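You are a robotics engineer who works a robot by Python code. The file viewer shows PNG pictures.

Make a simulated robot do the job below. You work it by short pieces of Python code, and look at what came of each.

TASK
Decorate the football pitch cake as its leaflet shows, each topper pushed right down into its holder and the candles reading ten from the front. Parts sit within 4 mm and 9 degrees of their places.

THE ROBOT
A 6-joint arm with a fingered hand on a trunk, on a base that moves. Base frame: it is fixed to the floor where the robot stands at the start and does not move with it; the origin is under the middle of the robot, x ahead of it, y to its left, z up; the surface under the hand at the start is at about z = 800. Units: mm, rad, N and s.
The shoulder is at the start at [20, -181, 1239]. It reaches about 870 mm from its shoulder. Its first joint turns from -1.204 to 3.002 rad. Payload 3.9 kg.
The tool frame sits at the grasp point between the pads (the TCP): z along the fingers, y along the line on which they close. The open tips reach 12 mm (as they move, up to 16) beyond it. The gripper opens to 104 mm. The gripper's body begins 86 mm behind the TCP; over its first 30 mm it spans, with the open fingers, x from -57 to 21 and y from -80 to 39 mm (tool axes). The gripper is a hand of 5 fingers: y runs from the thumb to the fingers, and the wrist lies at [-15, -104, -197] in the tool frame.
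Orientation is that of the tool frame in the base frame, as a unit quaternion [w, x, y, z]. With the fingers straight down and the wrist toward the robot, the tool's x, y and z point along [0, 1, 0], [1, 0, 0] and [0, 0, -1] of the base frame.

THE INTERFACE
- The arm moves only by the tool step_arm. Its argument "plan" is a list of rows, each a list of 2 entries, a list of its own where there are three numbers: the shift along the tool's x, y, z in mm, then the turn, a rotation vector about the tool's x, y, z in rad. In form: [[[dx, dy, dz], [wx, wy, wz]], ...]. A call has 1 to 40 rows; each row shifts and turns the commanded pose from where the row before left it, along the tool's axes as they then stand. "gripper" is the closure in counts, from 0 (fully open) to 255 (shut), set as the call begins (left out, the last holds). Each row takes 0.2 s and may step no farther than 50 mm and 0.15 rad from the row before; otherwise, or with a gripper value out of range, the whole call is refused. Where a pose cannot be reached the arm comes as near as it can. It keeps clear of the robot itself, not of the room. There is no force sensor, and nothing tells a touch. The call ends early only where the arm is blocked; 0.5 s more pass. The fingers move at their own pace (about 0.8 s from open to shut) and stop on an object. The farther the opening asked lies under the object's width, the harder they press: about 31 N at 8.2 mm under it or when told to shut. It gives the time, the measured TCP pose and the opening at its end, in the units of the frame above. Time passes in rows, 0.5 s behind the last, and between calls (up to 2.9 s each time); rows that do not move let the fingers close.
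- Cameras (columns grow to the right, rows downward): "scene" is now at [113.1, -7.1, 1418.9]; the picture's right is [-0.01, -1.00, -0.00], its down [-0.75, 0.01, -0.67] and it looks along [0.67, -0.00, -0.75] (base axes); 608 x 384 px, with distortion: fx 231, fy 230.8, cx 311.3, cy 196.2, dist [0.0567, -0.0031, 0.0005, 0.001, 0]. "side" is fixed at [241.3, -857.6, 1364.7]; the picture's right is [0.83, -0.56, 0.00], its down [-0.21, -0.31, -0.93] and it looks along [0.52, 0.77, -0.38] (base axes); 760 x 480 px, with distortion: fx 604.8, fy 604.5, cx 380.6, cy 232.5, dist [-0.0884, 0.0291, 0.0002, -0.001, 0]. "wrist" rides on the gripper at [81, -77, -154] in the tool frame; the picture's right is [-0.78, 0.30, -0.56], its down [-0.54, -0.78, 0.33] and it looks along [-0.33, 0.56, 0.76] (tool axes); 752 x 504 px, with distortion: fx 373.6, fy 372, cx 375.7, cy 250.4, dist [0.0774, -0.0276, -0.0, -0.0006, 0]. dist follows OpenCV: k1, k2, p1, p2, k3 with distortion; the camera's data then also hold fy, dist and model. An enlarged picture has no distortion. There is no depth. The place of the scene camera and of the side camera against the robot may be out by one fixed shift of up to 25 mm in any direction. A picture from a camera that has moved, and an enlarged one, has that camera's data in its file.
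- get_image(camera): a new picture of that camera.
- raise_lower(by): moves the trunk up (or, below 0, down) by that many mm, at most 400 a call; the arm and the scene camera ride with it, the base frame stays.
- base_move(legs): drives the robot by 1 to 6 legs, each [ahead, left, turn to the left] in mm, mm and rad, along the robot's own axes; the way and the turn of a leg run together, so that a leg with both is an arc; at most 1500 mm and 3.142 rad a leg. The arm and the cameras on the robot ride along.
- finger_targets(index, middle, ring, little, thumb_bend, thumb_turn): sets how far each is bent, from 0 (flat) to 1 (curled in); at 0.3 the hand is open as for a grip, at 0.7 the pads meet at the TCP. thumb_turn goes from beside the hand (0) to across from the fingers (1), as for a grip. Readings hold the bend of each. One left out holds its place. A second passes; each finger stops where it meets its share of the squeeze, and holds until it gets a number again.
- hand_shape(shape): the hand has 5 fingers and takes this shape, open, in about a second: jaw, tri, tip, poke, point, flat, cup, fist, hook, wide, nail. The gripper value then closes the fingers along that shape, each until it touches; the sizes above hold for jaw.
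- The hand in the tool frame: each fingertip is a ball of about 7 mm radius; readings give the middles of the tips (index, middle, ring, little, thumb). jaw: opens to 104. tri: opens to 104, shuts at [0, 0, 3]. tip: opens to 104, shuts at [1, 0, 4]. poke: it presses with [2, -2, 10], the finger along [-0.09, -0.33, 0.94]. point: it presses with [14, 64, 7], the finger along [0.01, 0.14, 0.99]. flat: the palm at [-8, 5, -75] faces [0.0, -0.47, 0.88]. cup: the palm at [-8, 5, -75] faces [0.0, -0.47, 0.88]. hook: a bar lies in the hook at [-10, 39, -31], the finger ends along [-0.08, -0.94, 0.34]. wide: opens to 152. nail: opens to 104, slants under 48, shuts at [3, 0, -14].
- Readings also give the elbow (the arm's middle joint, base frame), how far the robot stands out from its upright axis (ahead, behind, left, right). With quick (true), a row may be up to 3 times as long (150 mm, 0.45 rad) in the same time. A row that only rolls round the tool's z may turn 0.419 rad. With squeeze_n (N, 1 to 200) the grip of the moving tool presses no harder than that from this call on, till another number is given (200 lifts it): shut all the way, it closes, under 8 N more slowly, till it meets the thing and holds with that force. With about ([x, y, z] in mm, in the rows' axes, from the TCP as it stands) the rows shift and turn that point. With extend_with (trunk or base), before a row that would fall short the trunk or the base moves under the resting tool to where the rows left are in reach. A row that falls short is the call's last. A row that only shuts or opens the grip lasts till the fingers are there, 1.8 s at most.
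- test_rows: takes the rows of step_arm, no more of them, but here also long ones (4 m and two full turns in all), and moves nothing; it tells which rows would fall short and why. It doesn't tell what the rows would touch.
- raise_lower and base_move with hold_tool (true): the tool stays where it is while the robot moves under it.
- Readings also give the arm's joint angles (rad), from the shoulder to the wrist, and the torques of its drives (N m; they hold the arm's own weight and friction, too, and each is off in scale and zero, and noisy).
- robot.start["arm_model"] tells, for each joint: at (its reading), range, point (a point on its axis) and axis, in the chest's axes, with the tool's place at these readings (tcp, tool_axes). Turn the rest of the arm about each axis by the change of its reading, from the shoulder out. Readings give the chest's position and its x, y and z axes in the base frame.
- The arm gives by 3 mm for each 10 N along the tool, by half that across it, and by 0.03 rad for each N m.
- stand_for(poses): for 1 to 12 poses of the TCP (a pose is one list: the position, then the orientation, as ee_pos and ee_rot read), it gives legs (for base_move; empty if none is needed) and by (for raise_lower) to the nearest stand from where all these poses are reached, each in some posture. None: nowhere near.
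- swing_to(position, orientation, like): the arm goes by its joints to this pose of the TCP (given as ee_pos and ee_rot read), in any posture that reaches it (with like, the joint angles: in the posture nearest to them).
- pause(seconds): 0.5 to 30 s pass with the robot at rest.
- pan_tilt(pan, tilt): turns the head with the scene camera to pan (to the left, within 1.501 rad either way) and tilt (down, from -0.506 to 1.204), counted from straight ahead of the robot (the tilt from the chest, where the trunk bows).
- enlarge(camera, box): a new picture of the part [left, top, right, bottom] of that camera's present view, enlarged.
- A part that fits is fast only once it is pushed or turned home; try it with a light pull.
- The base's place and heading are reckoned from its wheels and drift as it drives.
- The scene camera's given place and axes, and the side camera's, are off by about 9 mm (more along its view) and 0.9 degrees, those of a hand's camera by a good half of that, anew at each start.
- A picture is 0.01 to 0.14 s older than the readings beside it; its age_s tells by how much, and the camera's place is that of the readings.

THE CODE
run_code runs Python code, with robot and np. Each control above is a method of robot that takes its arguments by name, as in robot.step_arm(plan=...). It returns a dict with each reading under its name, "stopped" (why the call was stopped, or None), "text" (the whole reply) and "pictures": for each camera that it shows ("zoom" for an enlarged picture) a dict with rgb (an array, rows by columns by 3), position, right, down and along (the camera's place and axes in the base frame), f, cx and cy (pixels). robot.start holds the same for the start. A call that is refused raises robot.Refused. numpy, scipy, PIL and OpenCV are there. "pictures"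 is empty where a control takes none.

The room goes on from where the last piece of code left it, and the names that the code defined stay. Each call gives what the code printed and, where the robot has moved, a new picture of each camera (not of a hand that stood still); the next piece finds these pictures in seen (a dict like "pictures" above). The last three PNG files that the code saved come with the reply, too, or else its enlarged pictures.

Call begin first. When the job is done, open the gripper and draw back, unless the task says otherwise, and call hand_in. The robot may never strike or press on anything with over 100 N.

Request:
begin()

```text
The code runs in /workdir/runs/start0.
time: 0.0
ee_pos: [416.4, -487.4, 1225.3]
ee_rot: [-0.001, 0.707, 0.707, 0.001]
opening: 103.4
shape: jaw
bend: [0.3, 0.3, 0.3, 0.3, 0.3, 0.97]
fingertips: [[5.5, 57.7, 2.8], [-11.4, 59.3, 4.3], [-28.1, 59.0, 0.0], [-42.0, 57.2, -18.6], [0.5, -58.9, 1.9]]
joint angles: [0.569, 1.611, 0.0, 1.913, 1.567, -1.452, 0.344]
joint torques: [6.78, 12.89, 0.25, -0.86, -0.93, 0.81, -0.05]
elbow: [39.8, -509.3, 1266.1]
trunk travel left (down, up): [-343.0, 114.0]
robot x, y, heading: [-0.8, -1.4, -0.0]
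stands out: [492.0, 284.0, 284.0, 580.0]
chest position: [-20.6, -4.3, 1238.2]
chest axes: [[0.9993, 0.0002, -0.0361], [0.0, 1.0, 0.0042], [0.0361, -0.0042, 0.9993]]
head pan, tilt: [-0.01, 0.805]
at 0 s; pictures: scene, wrist, side
```

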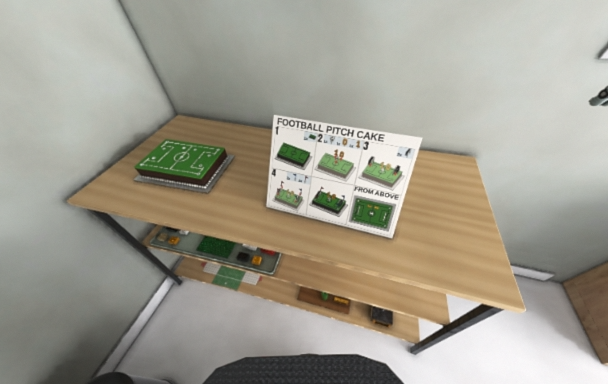

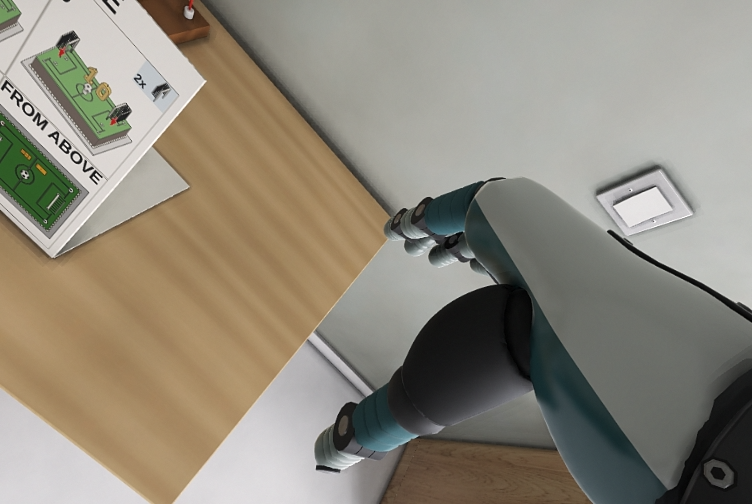

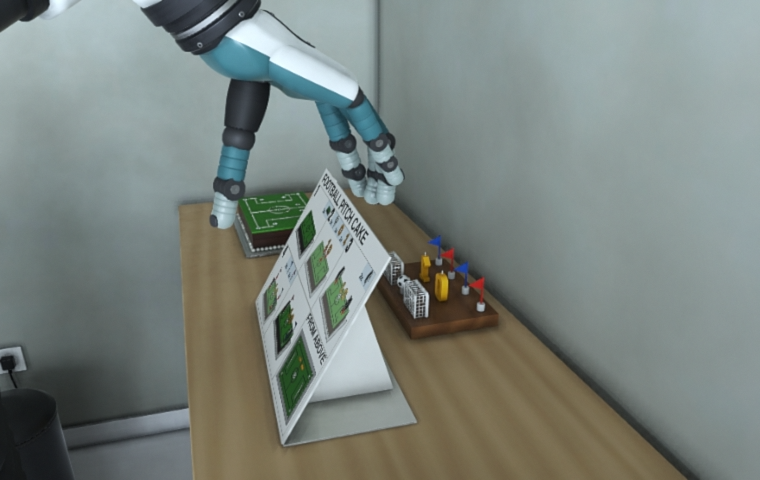

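```python
from PIL import Image
print(robot.start.keys())
print(robot.start['arm_model'])
r=robot.enlarge(camera='scene',box=[260,105,430,245])
print(r['text'])
Image.fromarray(r['pictures']['zoom']['rgb']).save('a.png')
r=robot.enlarge(camera='scene',box=[125,125,245,205])
Image.fromarray(r['pictures']['zoom']['rgb']).save('b.png')
r=robot.enlarge(camera='side',box=[370,225,510,345])
Image.fromarray(r['pictures']['zoom']['rgb']).save('c.png')
print({k:v for k,v in r['pictures']['zoom'].items() if k!='rgb'})
```

```text
dict_keys(['stopped', 'text', 'time', 'ee_pos', 'ee_rot', 'opening', 'shape', 'bend', 'fingertips', 'joint angles', 'joint torques', 'elbow', 'trunk travel left (down, up)', 'robot x, y, heading', 'stands out', 'chest position', 'chest axes', 'head pan, tilt', 'pictures', 'arm_model'])
{'at': [0.56845, 1.61094, 0.0, 1.91375, 1.568, -1.45159, 0.34348], 'range': [[-1.15192, 2.96706], [-0.40143, 2.56563], [0.0, 0.0], [0.03491, 2.51327], [-2.86234, 2.86234], [-2.00713, 2.00713], [-3.00197, 3.00197]], 'point': [[39.6, -106.4, 1.5], [39.6, -176.1, 1.8], [37.4, -275.3, 5.6], [57.6, -506.7, 30.5], [143.1, -502.0, 84.9], [324.2, -490.4, 200.3], [358.9, -490.7, 157.6]], 'axis': [[-0.0002, -1.0, 0.0042], [-0.8426, -0.0021, -0.5386], [0.0, 0.0, 0.0], [-0.5382, 0.0437, 0.8417], [0.8008, 0.3379, 0.4945], [0.2612, -0.94, 0.2192], [0.6304, -0.0059, -0.7763]], 'slides': [False, False, False, False, False, False, False], 'tcp': [435.8, -476.9, 6.9], 'tool_axes': [[0.0002, 1.0, -0.0074], [0.9993, 0.0, 0.0362], [0.0362, -0.0074, -0.9993]]}
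2.76 times; it has an f, cx and cy of its own
{'position': array([ 241.3, -857.6, 1364.7]), 'right': array([ 0.8273, -0.5617,  0.    ]), 'down': array([-0.2123, -0.3127, -0.9258]), 'along': array([ 0.52  ,  0.766 , -0.3779]), 'f': 2396.7, 'cx': 142.6, 'cy': 29.8, 'age_s': 0.034}
at 0 s; pictures: a.png, b.png, c.png
```

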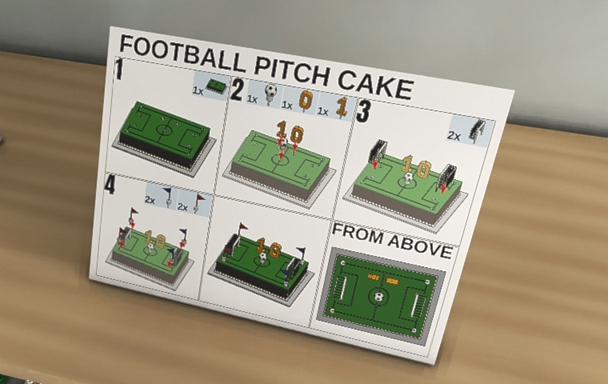

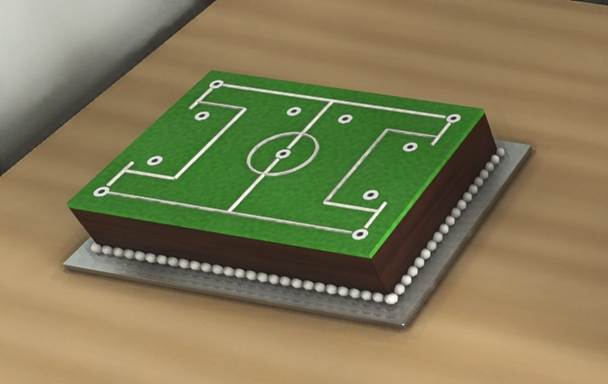

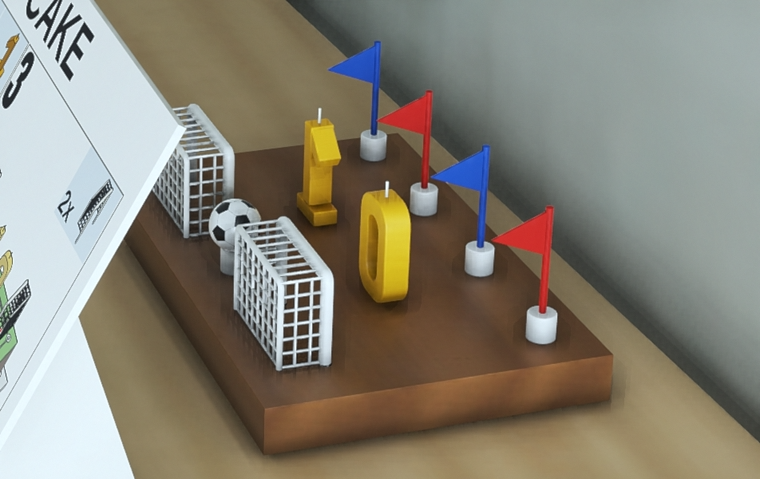

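```python
def zoom(cam,box,name=None,scale=1):
    r=robot.enlarge(camera=cam,box=box)
    p=r['pictures']['zoom']
    if name:
        im=Image.fromarray(p['rgb'])
        if scale!=1: im=im.resize((int(im.width*scale),int(im.height*scale)),Image.LANCZOS)
        im.save(name)
    return p
zoom('scene',[345,183,405,235],'a.png',2)
zoom('scene',[265,168,355,225],'b.png',2)
zoom('scene',[310,128,415,192],'c.png',2)
```

```text
at 0 s; pictures: a.png, b.png, c.png
```

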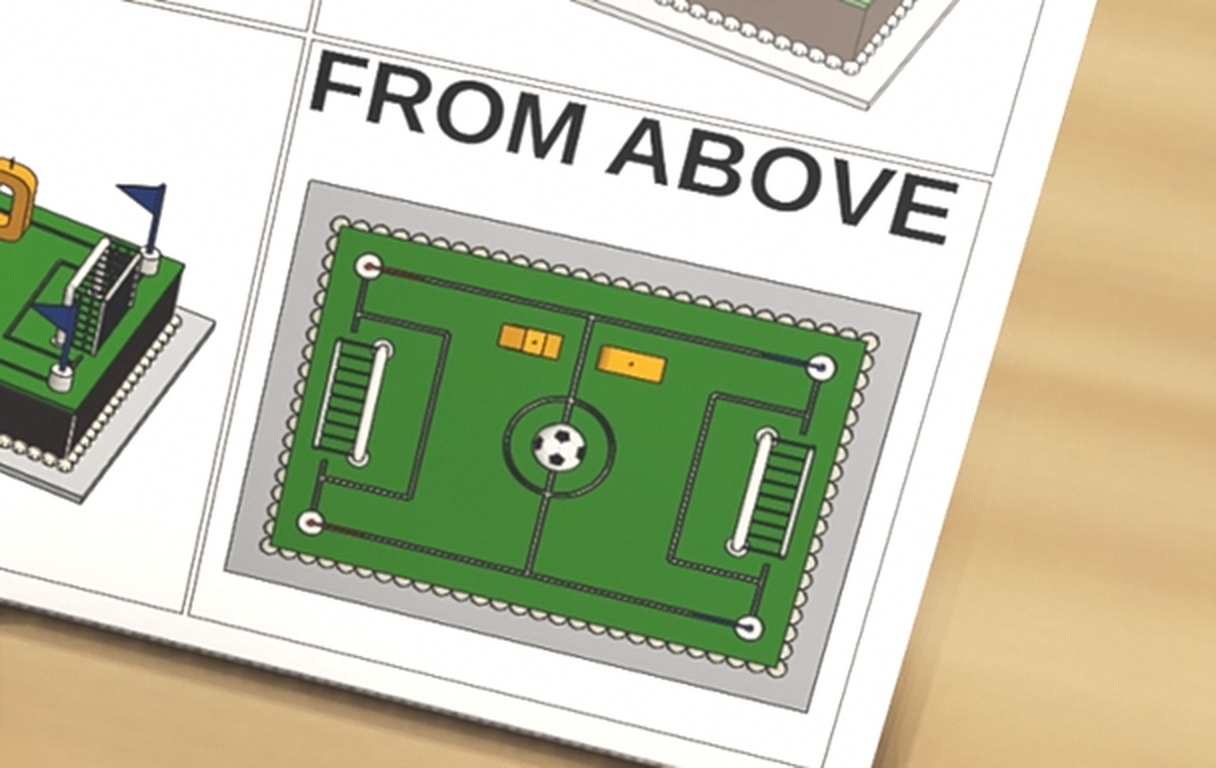

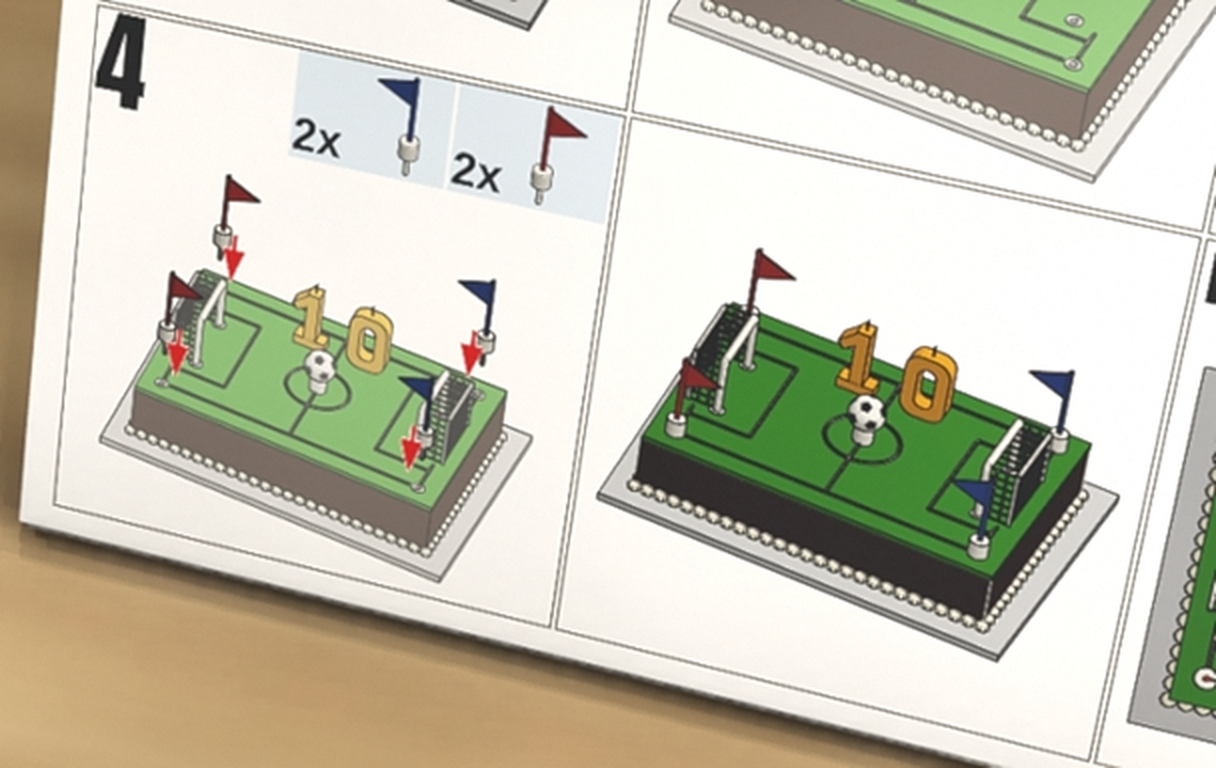

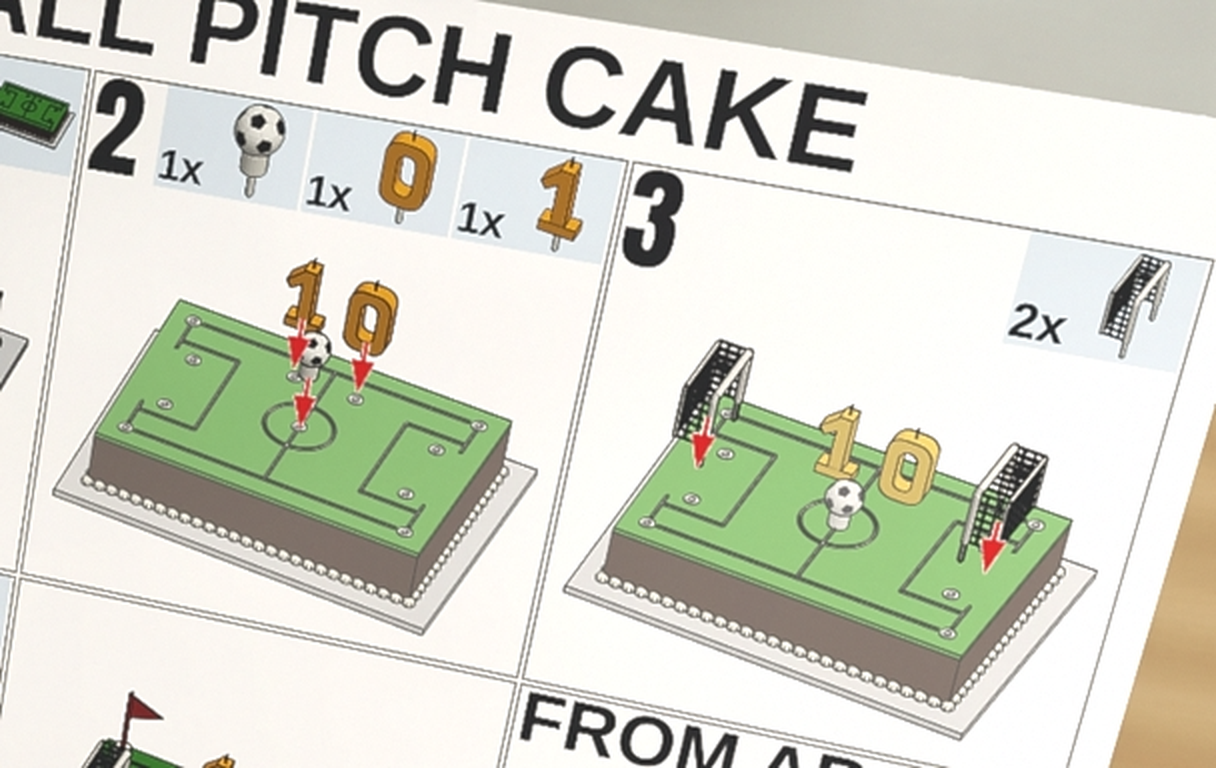

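```python
import cv2
from scipy.spatial.transform import Rotation as Rot
np.set_printoptions(precision=3,suppress=True,linewidth=160)
P0=robot.start['pictures']
for k,v in P0.items(): print(k,{a:b for a,b in v.items() if a!='rgb'})
def ray(p,u,v):
    if 'dist' in p and p['dist'] is not None:
        K=np.array([[p['f'],0,p['cx']],[0,p.get('fy',p['f']),p['cy']],[0,0,1]])
        xy=cv2.undistortPoints(np.array([[[u,v]]],float),K,np.array(p['dist'],float))[0,0]
    else: xy=np.array([(u-p['cx'])/p['f'],(v-p['cy'])/p.get('fy',p['f'])])
    d=xy[0]*np.array(p['right'])+xy[1]*np.array(p['down'])+np.array(p['along'])
    return np.array(p['position'],float),d/np.linalg.norm(d)
def onz(p,u,v,z):
    o,d=ray(p,u,v); return o+d*(z-o[2])/d[2]
def tri(obs):
    A=np.zeros((3,3));b=np.zeros(3);rs=[]
    for p,u,v in obs:
        o,d=ray(p,u,v);M=np.eye(3)-np.outer(d,d);A+=M;b+=M@o;rs.append((o,M))
    x=np.linalg.solve(A,b)
    return x,[float(np.linalg.norm(M@(x-o))) for o,M in rs]
def proj(p,X):
    X=np.atleast_2d(np.array(X,float))-np.array(p['position'])
    c=np.c_[X@np.array(p['right']),X@np.array(p['down']),X@np.array(p['along'])]
    K=np.array([[p['f'],0,p['cx']],[0,p.get('fy',p['f']),p['cy']],[0,0,1]])
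    d=np.array(p['dist'],float) if 'dist' in p and p['dist'] is not None else np.zeros(5)
    return cv2.projectPoints(c,np.zeros(3),np.zeros(3),K,d)[0][:,0,:]
s=P0['scene'];sd=P0['side']
for n,uv in dict(tFL=(67,202),tBL=(178,114),tBR=(476,157),tFR=(526,311),lfL=(266,207),lfR=(393,239),cbFL=(132,178),cbFR=(208,192),cbBR=(234,155)).items():
    print(n,onz(s,*uv,800))
for n,uv in dict(blkFR=(415,338),blkBR=(498,325),lfR=(284,446),lfBR=(417,423),cbFR=(246,258),tFL=(179,205)).items():
    print(n,onz(sd,*uv,800))
print(tri([(s,393,239),(sd,284,446)]),tri([(s,422,137),(sd,390,258)]),tri([(s,274,115),(sd,326,169)]))
```

```text
scene {'position': array([ 113.1,   -7.1, 1418.9]), 'right': array([-0.011, -1.   , -0.004]), 'down': array([-0.745,  0.011, -0.667]), 'along': array([ 0.667, -0.004, -0.745]), 'f': 231.0, 'cx': 311.3, 'cy': 196.2, 'fy': 230.8, 'dist': array([ 0.057, -0.003,  0.001,  0.001,  0.   ]), 'model': 'radial', 'age_s': 0.026}
wrist {'position': array([ 337.9, -404.6, 1380.5]), 'right': array([ 0.296, -0.777,  0.556]), 'down': array([-0.777, -0.534, -0.332]), 'along': array([ 0.555, -0.334, -0.762]), 'f': 373.6, 'cx': 375.7, 'cy': 250.4, 'fy': 372.0, 'dist': array([ 0.077, -0.028, -0.   , -0.001,  0.   ]), 'model': 'radial', 'age_s': 0.03}
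side {'position': array([ 241.3, -857.6, 1364.7]), 'right': array([ 0.827, -0.562,  0.   ]), 'down': array([-0.212, -0.313, -0.926]), 'along': array([ 0.52 ,  0.766, -0.378]), 'f': 604.8, 'cx': 380.6, 'cy': 232.5, 'fy': 604.5, 'dist': array([-0.088,  0.029,  0.   , -0.001,  0.   ]), 'model': 'radial', 'age_s': 0.034}
tFL [652.661 811.913 800.   ]
tBL [1242.621  667.152  800.   ]
tBR [ 872.445 -684.741  800.   ]
tFR [ 291.636 -519.016  800.   ]
lfL [618.962 146.04  800.   ]
lfR [ 487.806 -258.123  800.   ]
cbFL [768.555 663.529 800.   ]
cbFR [692.571 363.768 800.   ]
cbBR [906.617 315.497 800.   ]
blkFR [ 795.655 -147.275  800.   ]
blkBR [ 945.478 -197.59   800.   ]
lfR [ 488.538 -264.256  800.   ]
lfBR [ 663.671 -326.383  800.   ]
cbFR [682.918 331.424 800.   ]
tFL [664.837 774.436 800.   ]
(array([ 490.371, -259.834,  795.785]), [0.011325264077761658, 0.011325264077771405]) (array([ 634.868, -302.408, 1057.658]), [4.853531095401099, 4.853531095401229]) (array([ 770.691,  101.038, 1051.824]), [4.050605339236671, 4.050605339236661])
at 0 s; pictures: none, as the robot has not moved
```

```python
ims=[];PP={}
for nm,(pan,tilt) in dict(L=(1.2,0.9),R=(-1.2,0.9),D=(0,1.2)).items():
    r=robot.pan_tilt(pan=pan,tilt=tilt)
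    p=r['pictures']['scene'] if 'scene' in r['pictures'] else robot.get_image(camera='scene')['pictures']['scene']
    PP[nm]=p
    Image.fromarray(p['rgb']).resize((1216,768),Image.LANCZOS).save(nm+'.png')
print(r['text'])
```

```text
time: 6.2
ee_pos: [416.3, -487.6, 1225.2]
ee_rot: [-0.001, 0.707, 0.707, 0.001]
opening: 103.4
shape: jaw
bend: [0.3, 0.3, 0.3, 0.3, 0.3, 0.97]
fingertips: [[5.5, 57.7, 2.8], [-11.4, 59.3, 4.3], [-28.1, 59.0, 0.0], [-42.0, 57.2, -18.6], [0.5, -58.9, 1.9]]
joint angles: [0.574, 1.604, 0.0, 1.913, 1.564, -1.459, 0.342]
joint torques: [7.1, 12.86, 0.45, -0.44, -0.89, 0.81, -0.08]
elbow: [41.3, -511.7, 1261.0]
trunk travel left (down, up): [-343.0, 114.0]
robot x, y, heading: [-0.8, -1.4, -0.0]
stands out: [492.0, 284.0, 284.0, 580.0]
chest position: [-20.6, -4.3, 1238.2]
chest axes: [[0.9993, 0.0002, -0.0361], [0.0, 1.0, 0.0042], [0.0361, -0.0042, 0.9993]]
head pan, tilt: [0.0, 1.199]
at 6 s; pictures: scene, wrist, side, L.png, R.png, D.png
```

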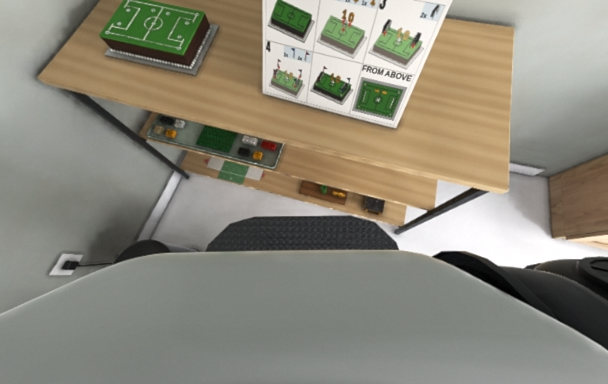

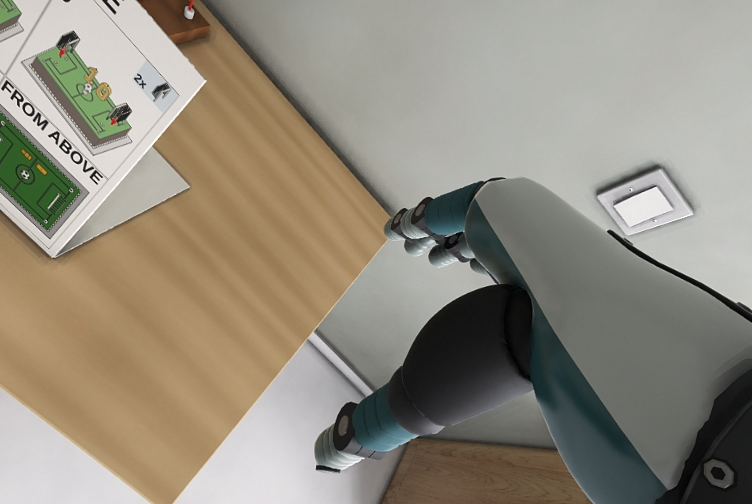

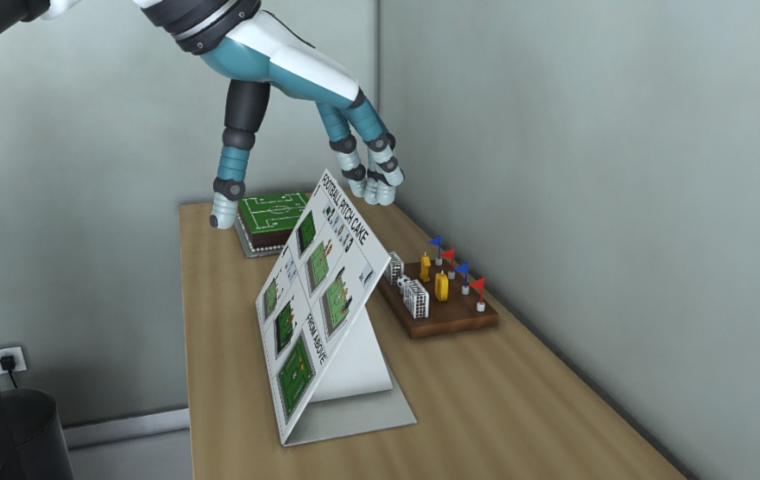

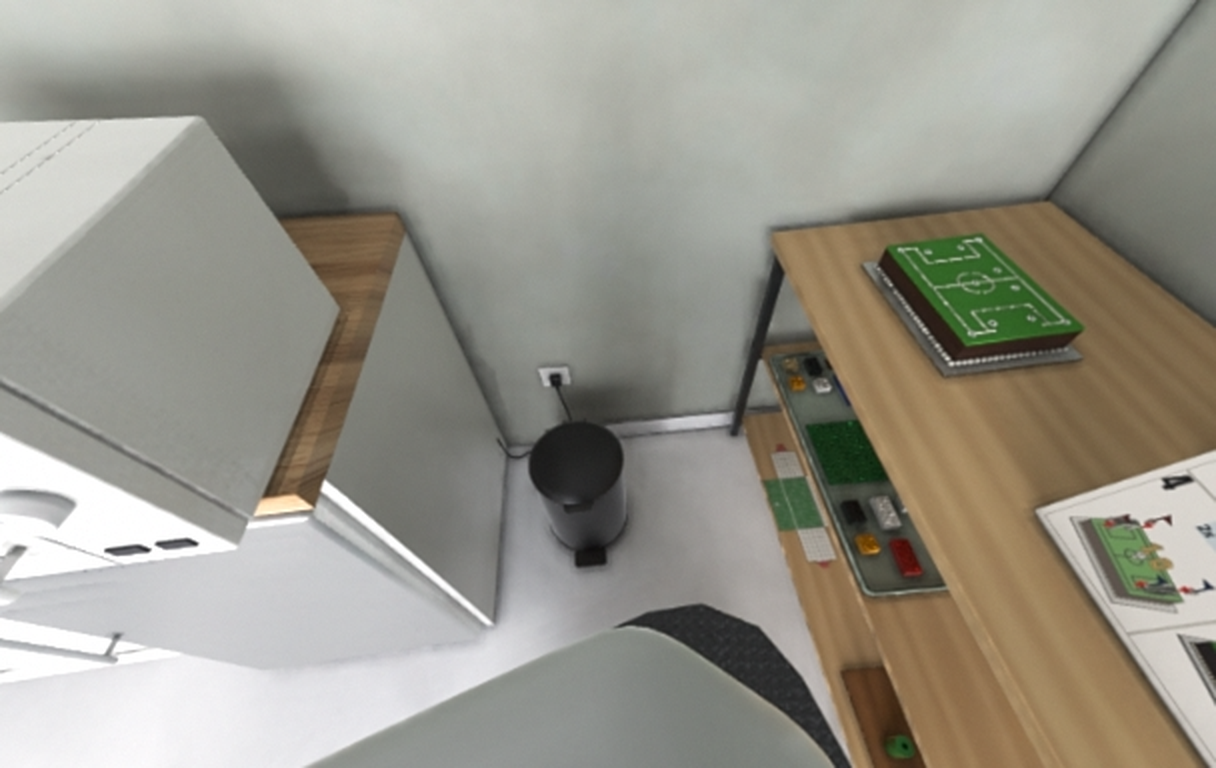

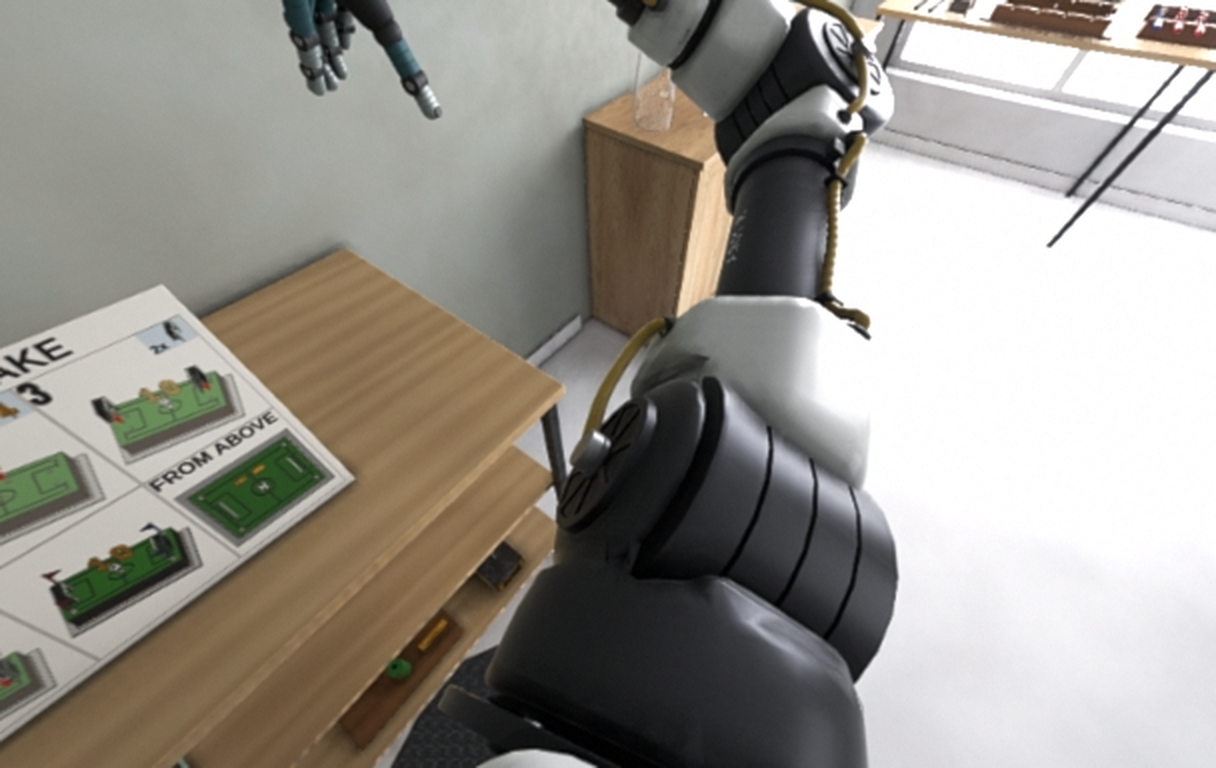

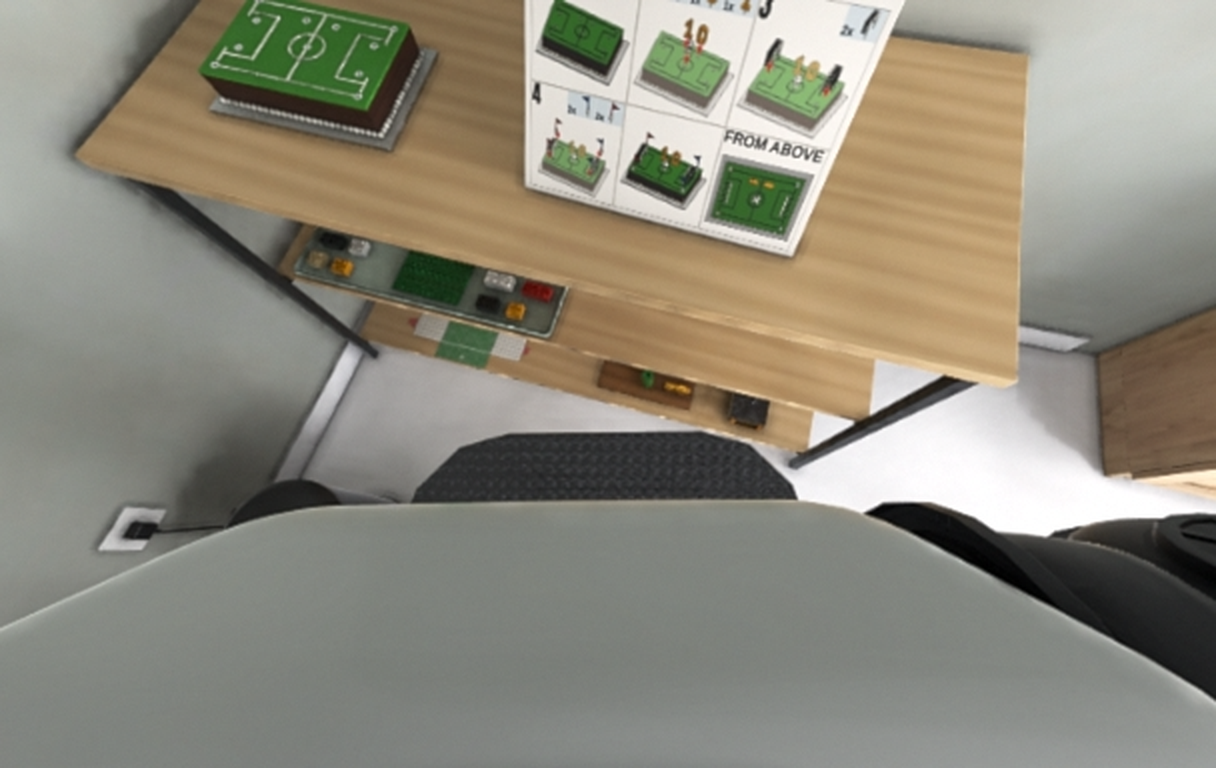

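```python
th=np.radians(-15.1)
eu=np.array([np.cos(th),np.sin(th),0]); ev=np.array([-np.sin(th),np.cos(th),0])
def T(X): X=np.array(X); return np.array([X@eu,X@ev,X[2]])
L=PP['L'];D=PP['D'];Rr=PP['R']
for n,(p,u,v,z) in dict(pedal=(L,591,565,10),binL=(L,549,520,0),binR=(L,628,520,0),cab=(L,492,627,0),cabw=(L,508,455,0),legL=(L,734,435,0),tFL=(L,773,232,800),tBL=(L,1048,201,800),
   legL2=(D,376,357,0),legR=(D,792,468,0),tFR=(D,1017,383,800),tFL2=(D,76,155,800),tBR=(D,1028,55,800),cabR=(D,1105,476,0),cabRw=(D,1098,353,0),
   lfL=(D,526,187,800),lfR=(D,793,256,800),cb1=(D,210,110,803),cb2=(D,391,150,803),cb3=(D,437,52,803),
   base1=(D,510,434,300),base2=(D,705,432,300),base3=(D,465,447,300),base4=(D,755,445,300),base5=(D,413,495,300),base6=(D,796,492,300)).items():
    X=onz(p,u/2-.25,v/2-.25,z);print(n,X,T(X))
for n,uv in dict(blkFR=(415,338),blkBR=(498,325),lfR=(284,446),lfBR=(417,423)).items():
    print(n,T(onz(sd,*uv,800)))
print(T([634.868, -302.408, 1057.658]),T([ 770.691,  101.038, 1051.824]))
# shelves
for nm,a,b in [('shelf mid L',(L,763/2,346/2),(D,280/2,272/2)),('shelf low L',(L,746/2,415/2),(D,361/2,335/2)),('mid R',(Rr,520/2,447/2),(D,868/2,419/2))]:
    print(nm,tri([a,b]))
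```

```text
pedal [ 67.936 556.635  10.   ] [-79.416 555.114  10.   ]
binL [-12.131 743.145   0.   ] [-205.305  714.326    0.   ]
binR [222.078 648.164   0.   ] [ 45.561 683.637   0.   ]
cab [-239.408  505.762    0.   ] [-362.895  425.933    0.   ]
cabw [ -83.314 1030.087    0.   ] [-348.78   972.817    0.   ]
legL [689.595 801.738   0.   ] [456.929 953.698   0.   ]
tFL [665.939 835.603 800.   ] [425.268 980.232 800.   ]
tBL [1245.576  679.258  800.   ] [1025.62   980.283  800.   ]
legL2 [680.856 796.731   0.   ] [449.796 946.588   0.   ]
legR [ 319.925 -501.838    0.   ] [ 439.61  -401.169    0.   ]
tFR [ 291.676 -513.48   800.   ] [ 415.369 -419.768  800.   ]
tFL2 [660.769 823.839 800.   ] [423.34  967.527 800.   ]
tBR [ 870.177 -671.758  800.   ] [1015.128 -421.879  800.   ]
cabR [  307.058 -1360.92      0.   ] [  650.981 -1233.941     0.   ]
cabRw [  686.537 -1465.649     0.   ] [ 1044.641 -1236.198     0.   ]
lfL [620.578 149.004 800.   ] [560.335 305.523 800.   ]
lfR [ 491.847 -253.246  800.   ] [ 540.837 -116.373  800.   ]
cb1 [756.728 656.184 803.   ] [559.661 830.659 803.   ]
cb2 [686.623 365.43  803.   ] [567.72  531.681 803.   ]
cb3 [899.559 317.406 803.   ] [785.814 540.786 803.   ]
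base1 [348.135 271.067 300.   ] [265.5   352.398 300.   ]
base2 [ 352.585 -198.382  300.   ] [392.091 -99.682 300.   ]
base3 [316.812 374.831 300.   ] [208.228 444.42  300.   ]
base4 [ 321.025 -314.594  300.   ] [ 391.894 -220.104  300.   ]
base5 [206.04  479.186 300.   ] [ 74.096 516.315 300.   ]
base6 [ 212.018 -396.449  300.   ] [ 307.974 -327.529  300.   ]
blkFR [806.548  65.082 800.   ]
blkBR [964.307  55.533 800.   ]
lfR [ 540.51  -127.866  800.   ]
lfBR [ 725.781 -142.225  800.   ]
[ 691.726 -126.581 1057.658] [ 717.76   298.318 1051.824]
shelf mid L (array([767.2  , 872.555, 349.122]), [5.670570421065058, 5.670570421064858])
shelf low L (array([732.134, 819.138,  65.825]), [6.893455400578875, 6.893455400578759])
mid R (array([ 225.434, -291.624,  923.572]), [36.293375712515925, 36.29337571251584])
at 6 s; pictures: none, as the robot has not moved
```

```python
import time, os
print(os.cpu_count())
AM=robot.start['arm_model']
q0=np.array(AM['at']);PT=np.array(AM['point']);AX=np.array(AM['axis']);RG=np.array(AM['range'])
for i in range(7):
    if np.linalg.norm(AX[i])>0: AX[i]/=np.linalg.norm(AX[i])
tcp0=np.array(AM['tcp']);R0=np.array(AM['tool_axes']).T
U_,_,V_=np.linalg.svd(R0);R0=U_@V_
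def rodr(a,t):
    K=np.array([[0,-a[2],a[1]],[a[2],0,-a[0]],[-a[1],a[0],0]]);return np.eye(3)+np.sin(t)*K+(1-np.cos(t))*K@K
def fk(q,full=False):
    R=np.eye(3);t=np.zeros(3);ps=[];ax=[]
    for i in range(7):
        ps.append(R@PT[i]+t);ax.append(R@AX[i])
        if i==2: continue
        Ri=rodr(AX[i],q[i]-q0[i]); t=R@(PT[i]-Ri@PT[i])+t; R=R@Ri
    if full: return R@tcp0+t,R@R0,np.array(ps),np.array(ax)
    return R@tcp0+t,R@R0
JI=[0,1,3,4,5,6]
def ik(p,R,qs,it=60):
    q=np.array(qs,float).copy()
    for k in range(it):
        x,Rx,ps,ax=fk(q,True)
        e=np.r_[p-x,200*Rot.from_matrix(R@Rx.T).as_rotvec()]
        if np.linalg.norm(e)<0.05: break
        J=np.array([np.r_[np.cross(ax[i],x-ps[i]),200*ax[i]] for i in JI]).T
        dq=np.linalg.solve(J.T@J+25*np.eye(6),J.T@e)
        m=np.abs(dq).max()
        if m>0.4:dq*=0.4/m
        q[JI]+=dq;q=np.clip(q,RG[:,0],RG[:,1])
    return q,np.linalg.norm(e)
def q2R(q): return Rot.from_quat([q[1],q[2],q[3],q[0]]).as_matrix()
def R2q(R): x=Rot.from_matrix(R).as_quat(); return [float(x[3]),float(x[0]),float(x[1]),float(x[2])]
C=np.array(r['chest axes']).T;cp=np.array(r['chest position'])
x,R=fk(r['joint angles']);print(C@x+cp,r['ee_pos'],R2q(C@R))
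print(T(cp+C@PT[1]))
for pose in ([900,-50,900,0,.707,.707,0],[830,490,900,0,.707,.707,0]):
    print(robot.stand_for(poses=[pose])['text'])
```

```text
2
[ 415.082 -481.34  1227.319] [416.3, -487.6, 1225.2] [0.0010746893603918578, 0.7068459617139444, 0.7073659185870725, -0.0010433949084943332]
[  65.375 -169.212 1237.83 ]
legs: [[225.0, 225.0, 0.0]]
by: -200.0
legs: [[225.0, 225.0, 0.0], [0.0, 0.0, 0.524]]
by: -200.0
at 6 s; pictures: scene, wrist, side
```

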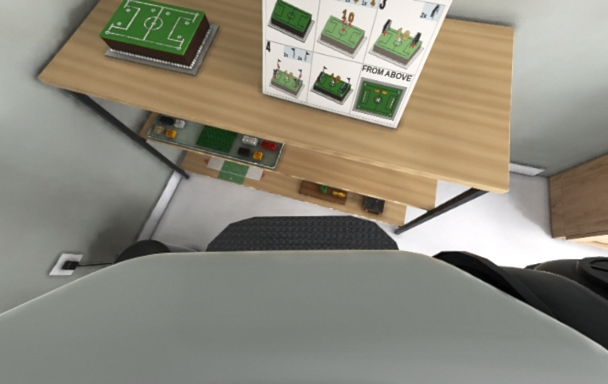

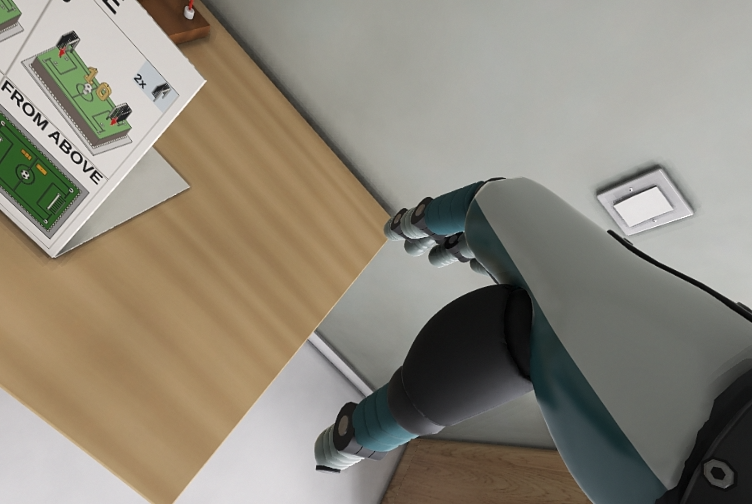

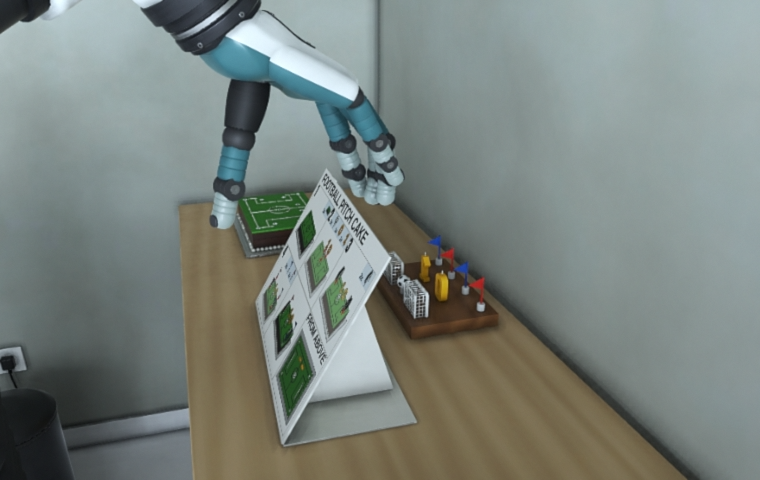

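```python
def show(r):
    print('t',r['time'],'stop',r['stopped'],'pos',np.array(r['ee_pos']),'T',T(r['ee_pos']),'open',r['opening'],'q',r['joint angles'],'trunk',r['trunk travel left (down, up)'])
def showc(r):
    print(r['chest position'],r['chest axes'],r['stands out'],r['trunk travel left (down, up)'],r['ee_pos'],r['stopped'])
r=robot.pan_tilt(pan=0,tilt=0.8)
for by in (110,-110,-100,-100,200):
    r=robot.raise_lower(by=by);showc(r)
```

```text
[-30.8, -5.7, 1348.1] [[1.0, 0.0, -0.0004], [0.0, 1.0, 0.0044], [0.0004, -0.0044, 1.0]] [493.0, 284.0, 284.0, 576.0] [-453.0, 4.0] [417.0, -487.1, 1332.8] None
[-19.2, -4.7, 1238.9] [[0.9994, 0.0001, -0.0355], [0.0, 1.0, 0.004], [0.0355, -0.004, 0.9994]] [492.0, 284.0, 284.0, 580.0] [-343.0, 114.0] [415.1, -487.1, 1225.3] None
[1.8, -4.8, 1136.8] [[0.9927, 0.0004, -0.1206], [0.0001, 1.0, 0.0039], [0.1206, -0.0039, 0.9927]] [514.0, 284.0, 284.0, 579.0] [-243.0, 214.0] [435.8, -485.2, 1091.2] None
[38.0, -4.6, 1032.8] [[0.9676, 0.0009, -0.2523], [0.0001, 1.0, 0.0039], [0.2523, -0.0038, 0.9676]] [545.0, 284.0, 284.0, 579.0] [-143.0, 314.0] [462.2, -484.0, 930.4] None
[-19.4, -6.1, 1238.8] [[0.9993, 0.0002, -0.0372], [0.0, 1.0, 0.004], [0.0372, -0.004, 0.9993]] [545.0, 284.0, 284.0, 548.0] [-343.0, 114.0] [462.8, -484.3, 1128.2] None
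at 18 s; pictures: scene, wrist, side
```

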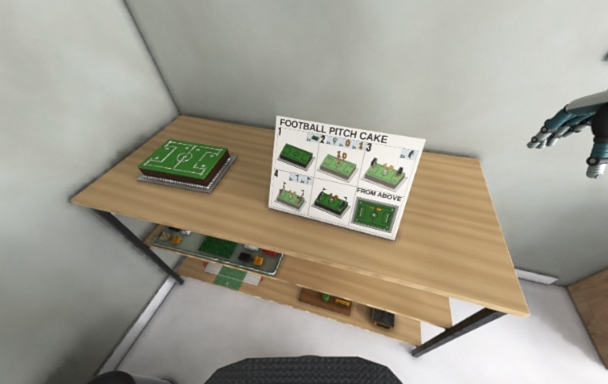

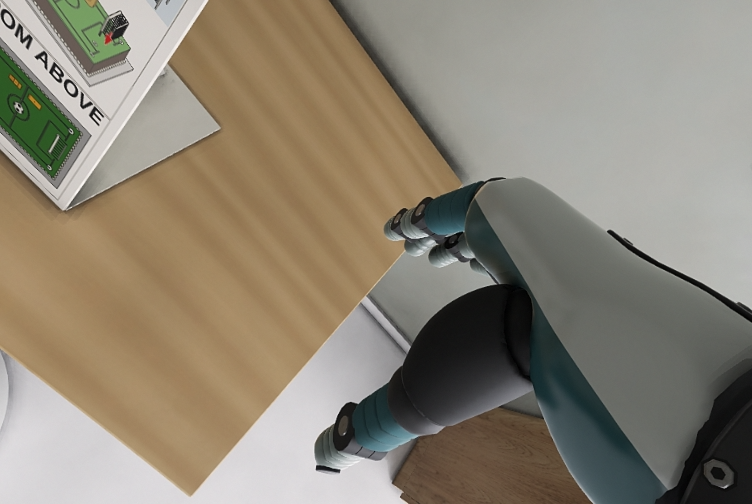

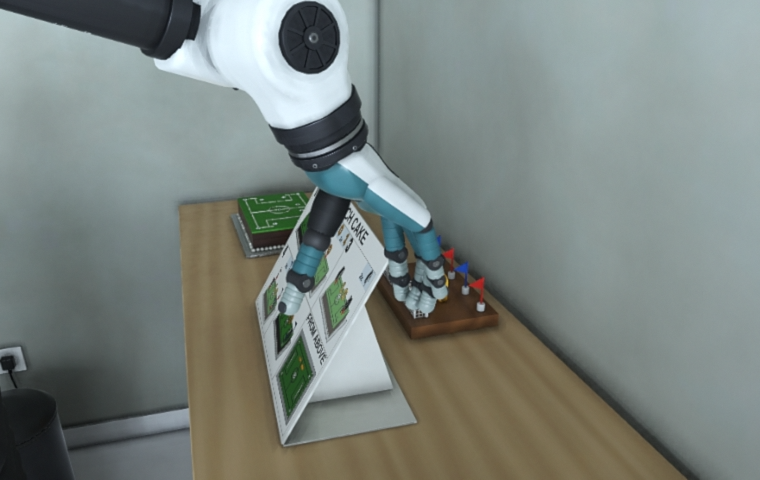

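```python
ST={}
def upd(r):
    ST['r']=r; ST['p']=np.array(r['ee_pos'],float); ST['R']=q2R(r['ee_rot']); return r
upd(r)
def Rz(a): return rodr(np.array([0,0,1.]),a)
RD=np.array([[0,1,0],[1,0,0],[0,0,-1.]]).T
def Rdown(yaw_deg,pitch_deg=0,roll_deg=0):
    # yaw: base azimuth of tool y ; pitch>0: tool z leans toward +y(tool) (wrist lower), roll about tool y
    return Rz(np.radians(yaw_deg))@RD@rodr(np.array([1.,0,0]),-np.radians(pitch_deg))@rodr(np.array([0,1.,0]),np.radians(roll_deg))
def rows_between(p0,Ra,p1,Rb,step=30,astep=0.1,nmin=1):
    rv=Rot.from_matrix(Ra.T@Rb).as_rotvec()
    n=int(max(nmin,np.ceil(np.linalg.norm(p1-p0)/step),np.ceil(np.linalg.norm(rv)/astep)))
    rows=[];Rc=Ra
    for i in range(n):
        rows.append([[float(a) for a in Rc.T@((p1-p0)/n)],[float(a) for a in rv/n]])
        Rc=Rc@Rot.from_rotvec(rv/n).as_matrix()
    return rows
def goto(p,R=None,step=30,astep=0.1,test=False,**kw):
    p=np.array(p,float); R=ST['R'] if R is None else R
    rows=rows_between(ST['p'],ST['R'],p,R,step,astep)
    if test: return robot.test_rows(plan=rows[:40])['text']
    for i in range(0,len(rows),40):
        r=upd(robot.step_arm(plan=rows[i:i+40],**kw))
        if r['stopped']: print('STOPPED',r['stopped']);break
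    return r
def err(p,R): return ST['p']-p, np.degrees(Rot.from_matrix(ST['R']@R.T).as_rotvec())
r=goto([400,-480,1150],Rdown(0));show(r);print(err([400,-480,1150],Rdown(0)))
print(goto([380,-400,1150],Rdown(100),test=True))
```

```text
t 20.3 stop None pos [ 429.6 -481.6 1141.9] T [ 540.226 -353.059 1141.9  ] open 103.8 q [0.412, 1.485, 0.0, 1.93, 1.429, -1.454, 0.36] trunk [-346.0, 111.0]
(array([29.6, -1.6, -8.1]), array([-0.081,  6.243,  0.   ]))
would fall short: row 3, 15, 16, 17, 18 (row 3: the arm can't take that pose from this posture; short by 7.0 mm and 0.105 rad; another posture of the arm reaches the last pose; with extend_with the robot looks for a place from which the rows are in reach)
fingertips at the last pose, as now bent (base frame): [[364.0, -344.0, 1147.0], [381.0, -340.0, 1146.0], [398.0, -338.0, 1150.0], [413.0, -337.0, 1169.0], [391.0, -459.0, 1148.0]]
at 20 s; pictures: scene, wrist, side
```

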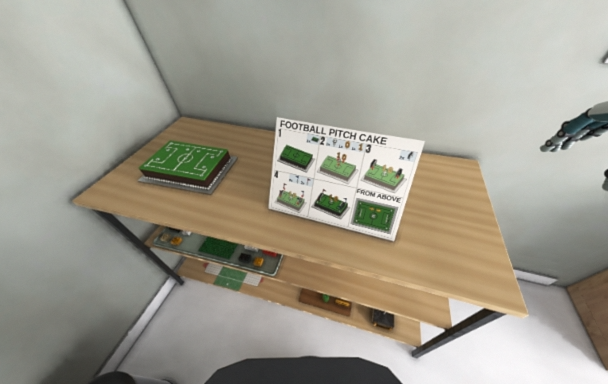

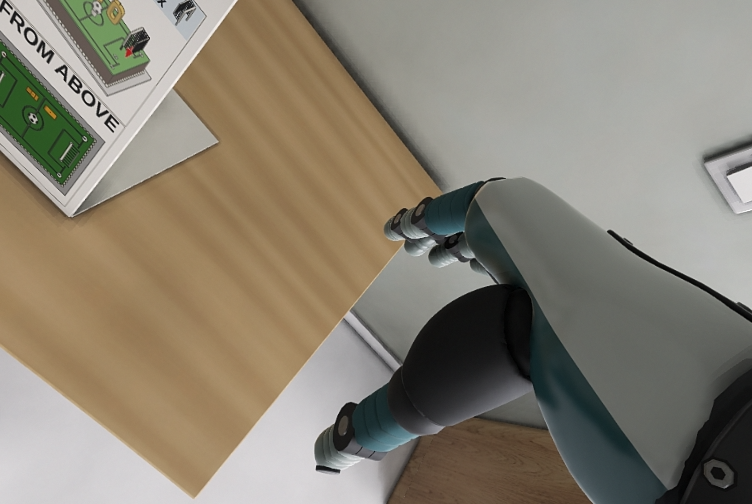

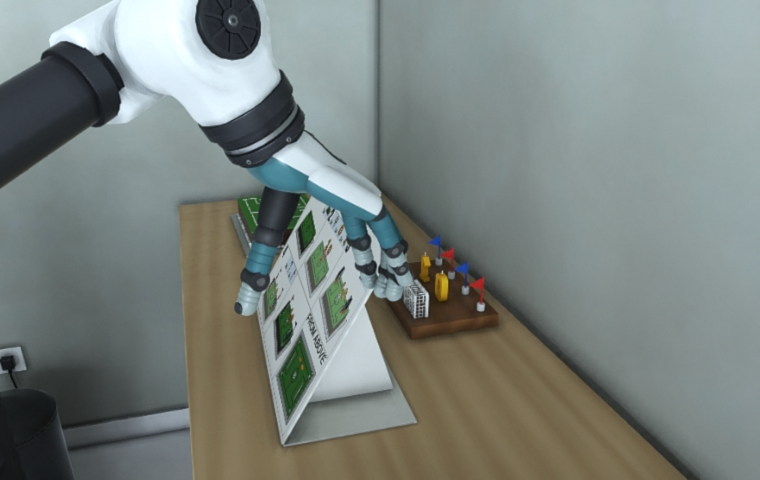

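```python
print(ST['r']['text'])
def chest(r=None):
    r=r or ST['r'];return np.array(r['chest position']),np.array(r['chest axes']).T
def ikb(p,R,qs=None,ch=None):
    cp,C=ch or chest(); qs=ST['r']['joint angles'] if qs is None else qs
    return ik(C.T@(np.array(p)-cp),C.T@R,qs)
for p,yaw in [([400,-350,1200],110),([380,-300,1200],120),([350,-300,1150],130),([420,-380,1180],100)]:
    q,e=ikb(p,Rdown(yaw));print(p,yaw,q,e)
    print(goto(p,Rdown(yaw),test=True))
```

```text
time: 20.3
ee_pos: [429.6, -481.6, 1141.9]
ee_rot: [-0.038, 0.706, 0.706, -0.039]
opening: 103.8
shape: jaw
bend: [0.3, 0.3, 0.3, 0.3, 0.3, 0.97]
fingertips: [[5.5, 57.7, 2.8], [-11.4, 59.3, 4.3], [-28.1, 59.0, 0.0], [-42.0, 57.2, -18.6], [0.5, -58.9, 1.9]]
joint angles: [0.412, 1.485, 0.0, 1.93, 1.429, -1.454, 0.36]
joint torques: [8.23, 13.7, 0.39, 0.2, -0.86, 0.8, -0.05]
elbow: [58.3, -508.7, 1226.0]
out of reach, approached as far as the arm can: row 2 (row 2: the arm can't take that pose from this posture; short by 11.0 mm and 0.035 rad)
joints allow a turn about the tool's z of: [1.571, -0.873]
trunk travel left (down, up): [-346.0, 111.0]
robot x, y, heading: [-0.8, -1.4, -0.0]
stands out: [510.0, 284.0, 284.0, 581.0]
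chest position: [-20.9, -5.8, 1243.3]
chest axes: [[0.9994, 0.0001, -0.0343], [0.0, 1.0, 0.0041], [0.0343, -0.0041, 0.9994]]
head pan, tilt: [0.0, 0.801]
[400, -350, 1200] 110 [ 1.238  0.763  0.     1.472  2.039 -2.007 -0.783] 172.0067602015529
would fall short: row 12, 13, 14, 15, 16, 17, 18, 19, 20 (row 12: joint 5 at its end (1 is at the shoulder); short by 4.0 mm and 0.052 rad; another posture of the arm reaches the last pose; with extend_with the robot looks for a place from which the rows are in reach)
fingertips at the last pose, as now bent (base frame): [[375.0, -298.0, 1196.0], [390.0, -291.0, 1195.0], [406.0, -285.0, 1200.0], [421.0, -282.0, 1219.0], [420.0, -406.0, 1198.0]]
[380, -300, 1200] 120 [-0.367  2.566  0.     1.531  2.862 -1.577 -2.212] 129.02206226663128
would fall short: row 13, 14, 15, 16, 17, 18, 19, 20, 21 (row 13: joint 5 at its end (1 is at the shoulder); short by 9.0 mm and 0.105 rad; another posture of the arm reaches the last pose; with extend_with the robot looks for a place from which the rows are in reach)
fingertips at the last pose, as now bent (base frame): [[346.0, -254.0, 1197.0], [360.0, -244.0, 1196.0], [375.0, -236.0, 1200.0], [389.0, -230.0, 1219.0], [410.0, -352.0, 1198.0]]
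[350, -300, 1150] 130 [-0.381  2.566  0.     1.71   2.862 -1.46  -2.372] 93.15674788271271
would fall short: row 2, 15, 16, 17, 18, 19, 20, 21, 22, 23 (row 2: the arm can't take that pose from this posture; short by 5.0 mm and 0.052 rad; another posture of the arm reaches the last pose; with extend_with the robot looks for a place from which the rows are in reach)
fingertips at the last pose, as now bent (base frame): [[308.0, -260.0, 1147.0], [320.0, -248.0, 1146.0], [333.0, -237.0, 1150.0], [346.0, -229.0, 1169.0], [388.0, -346.0, 1148.0]]
[420, -380, 1180] 100 [ 1.176  0.799  0.     1.445  1.84  -2.007 -0.887] 145.10637983272443
would fall short: row 12, 13, 14, 15, 16, 17, 18 (row 12: joint 5 at its end (1 is at the shoulder); short by 6.0 mm and 0.087 rad; another posture of the arm reaches the last pose; with extend_with the robot looks for a place from which the rows are in reach)
fingertips at the last pose, as now bent (base frame): [[404.0, -324.0, 1177.0], [421.0, -320.0, 1176.0], [437.0, -317.0, 1180.0], [452.0, -316.0, 1199.0], [430.0, -438.0, 1178.0]]
at 20 s; pictures: scene, wrist, side
```

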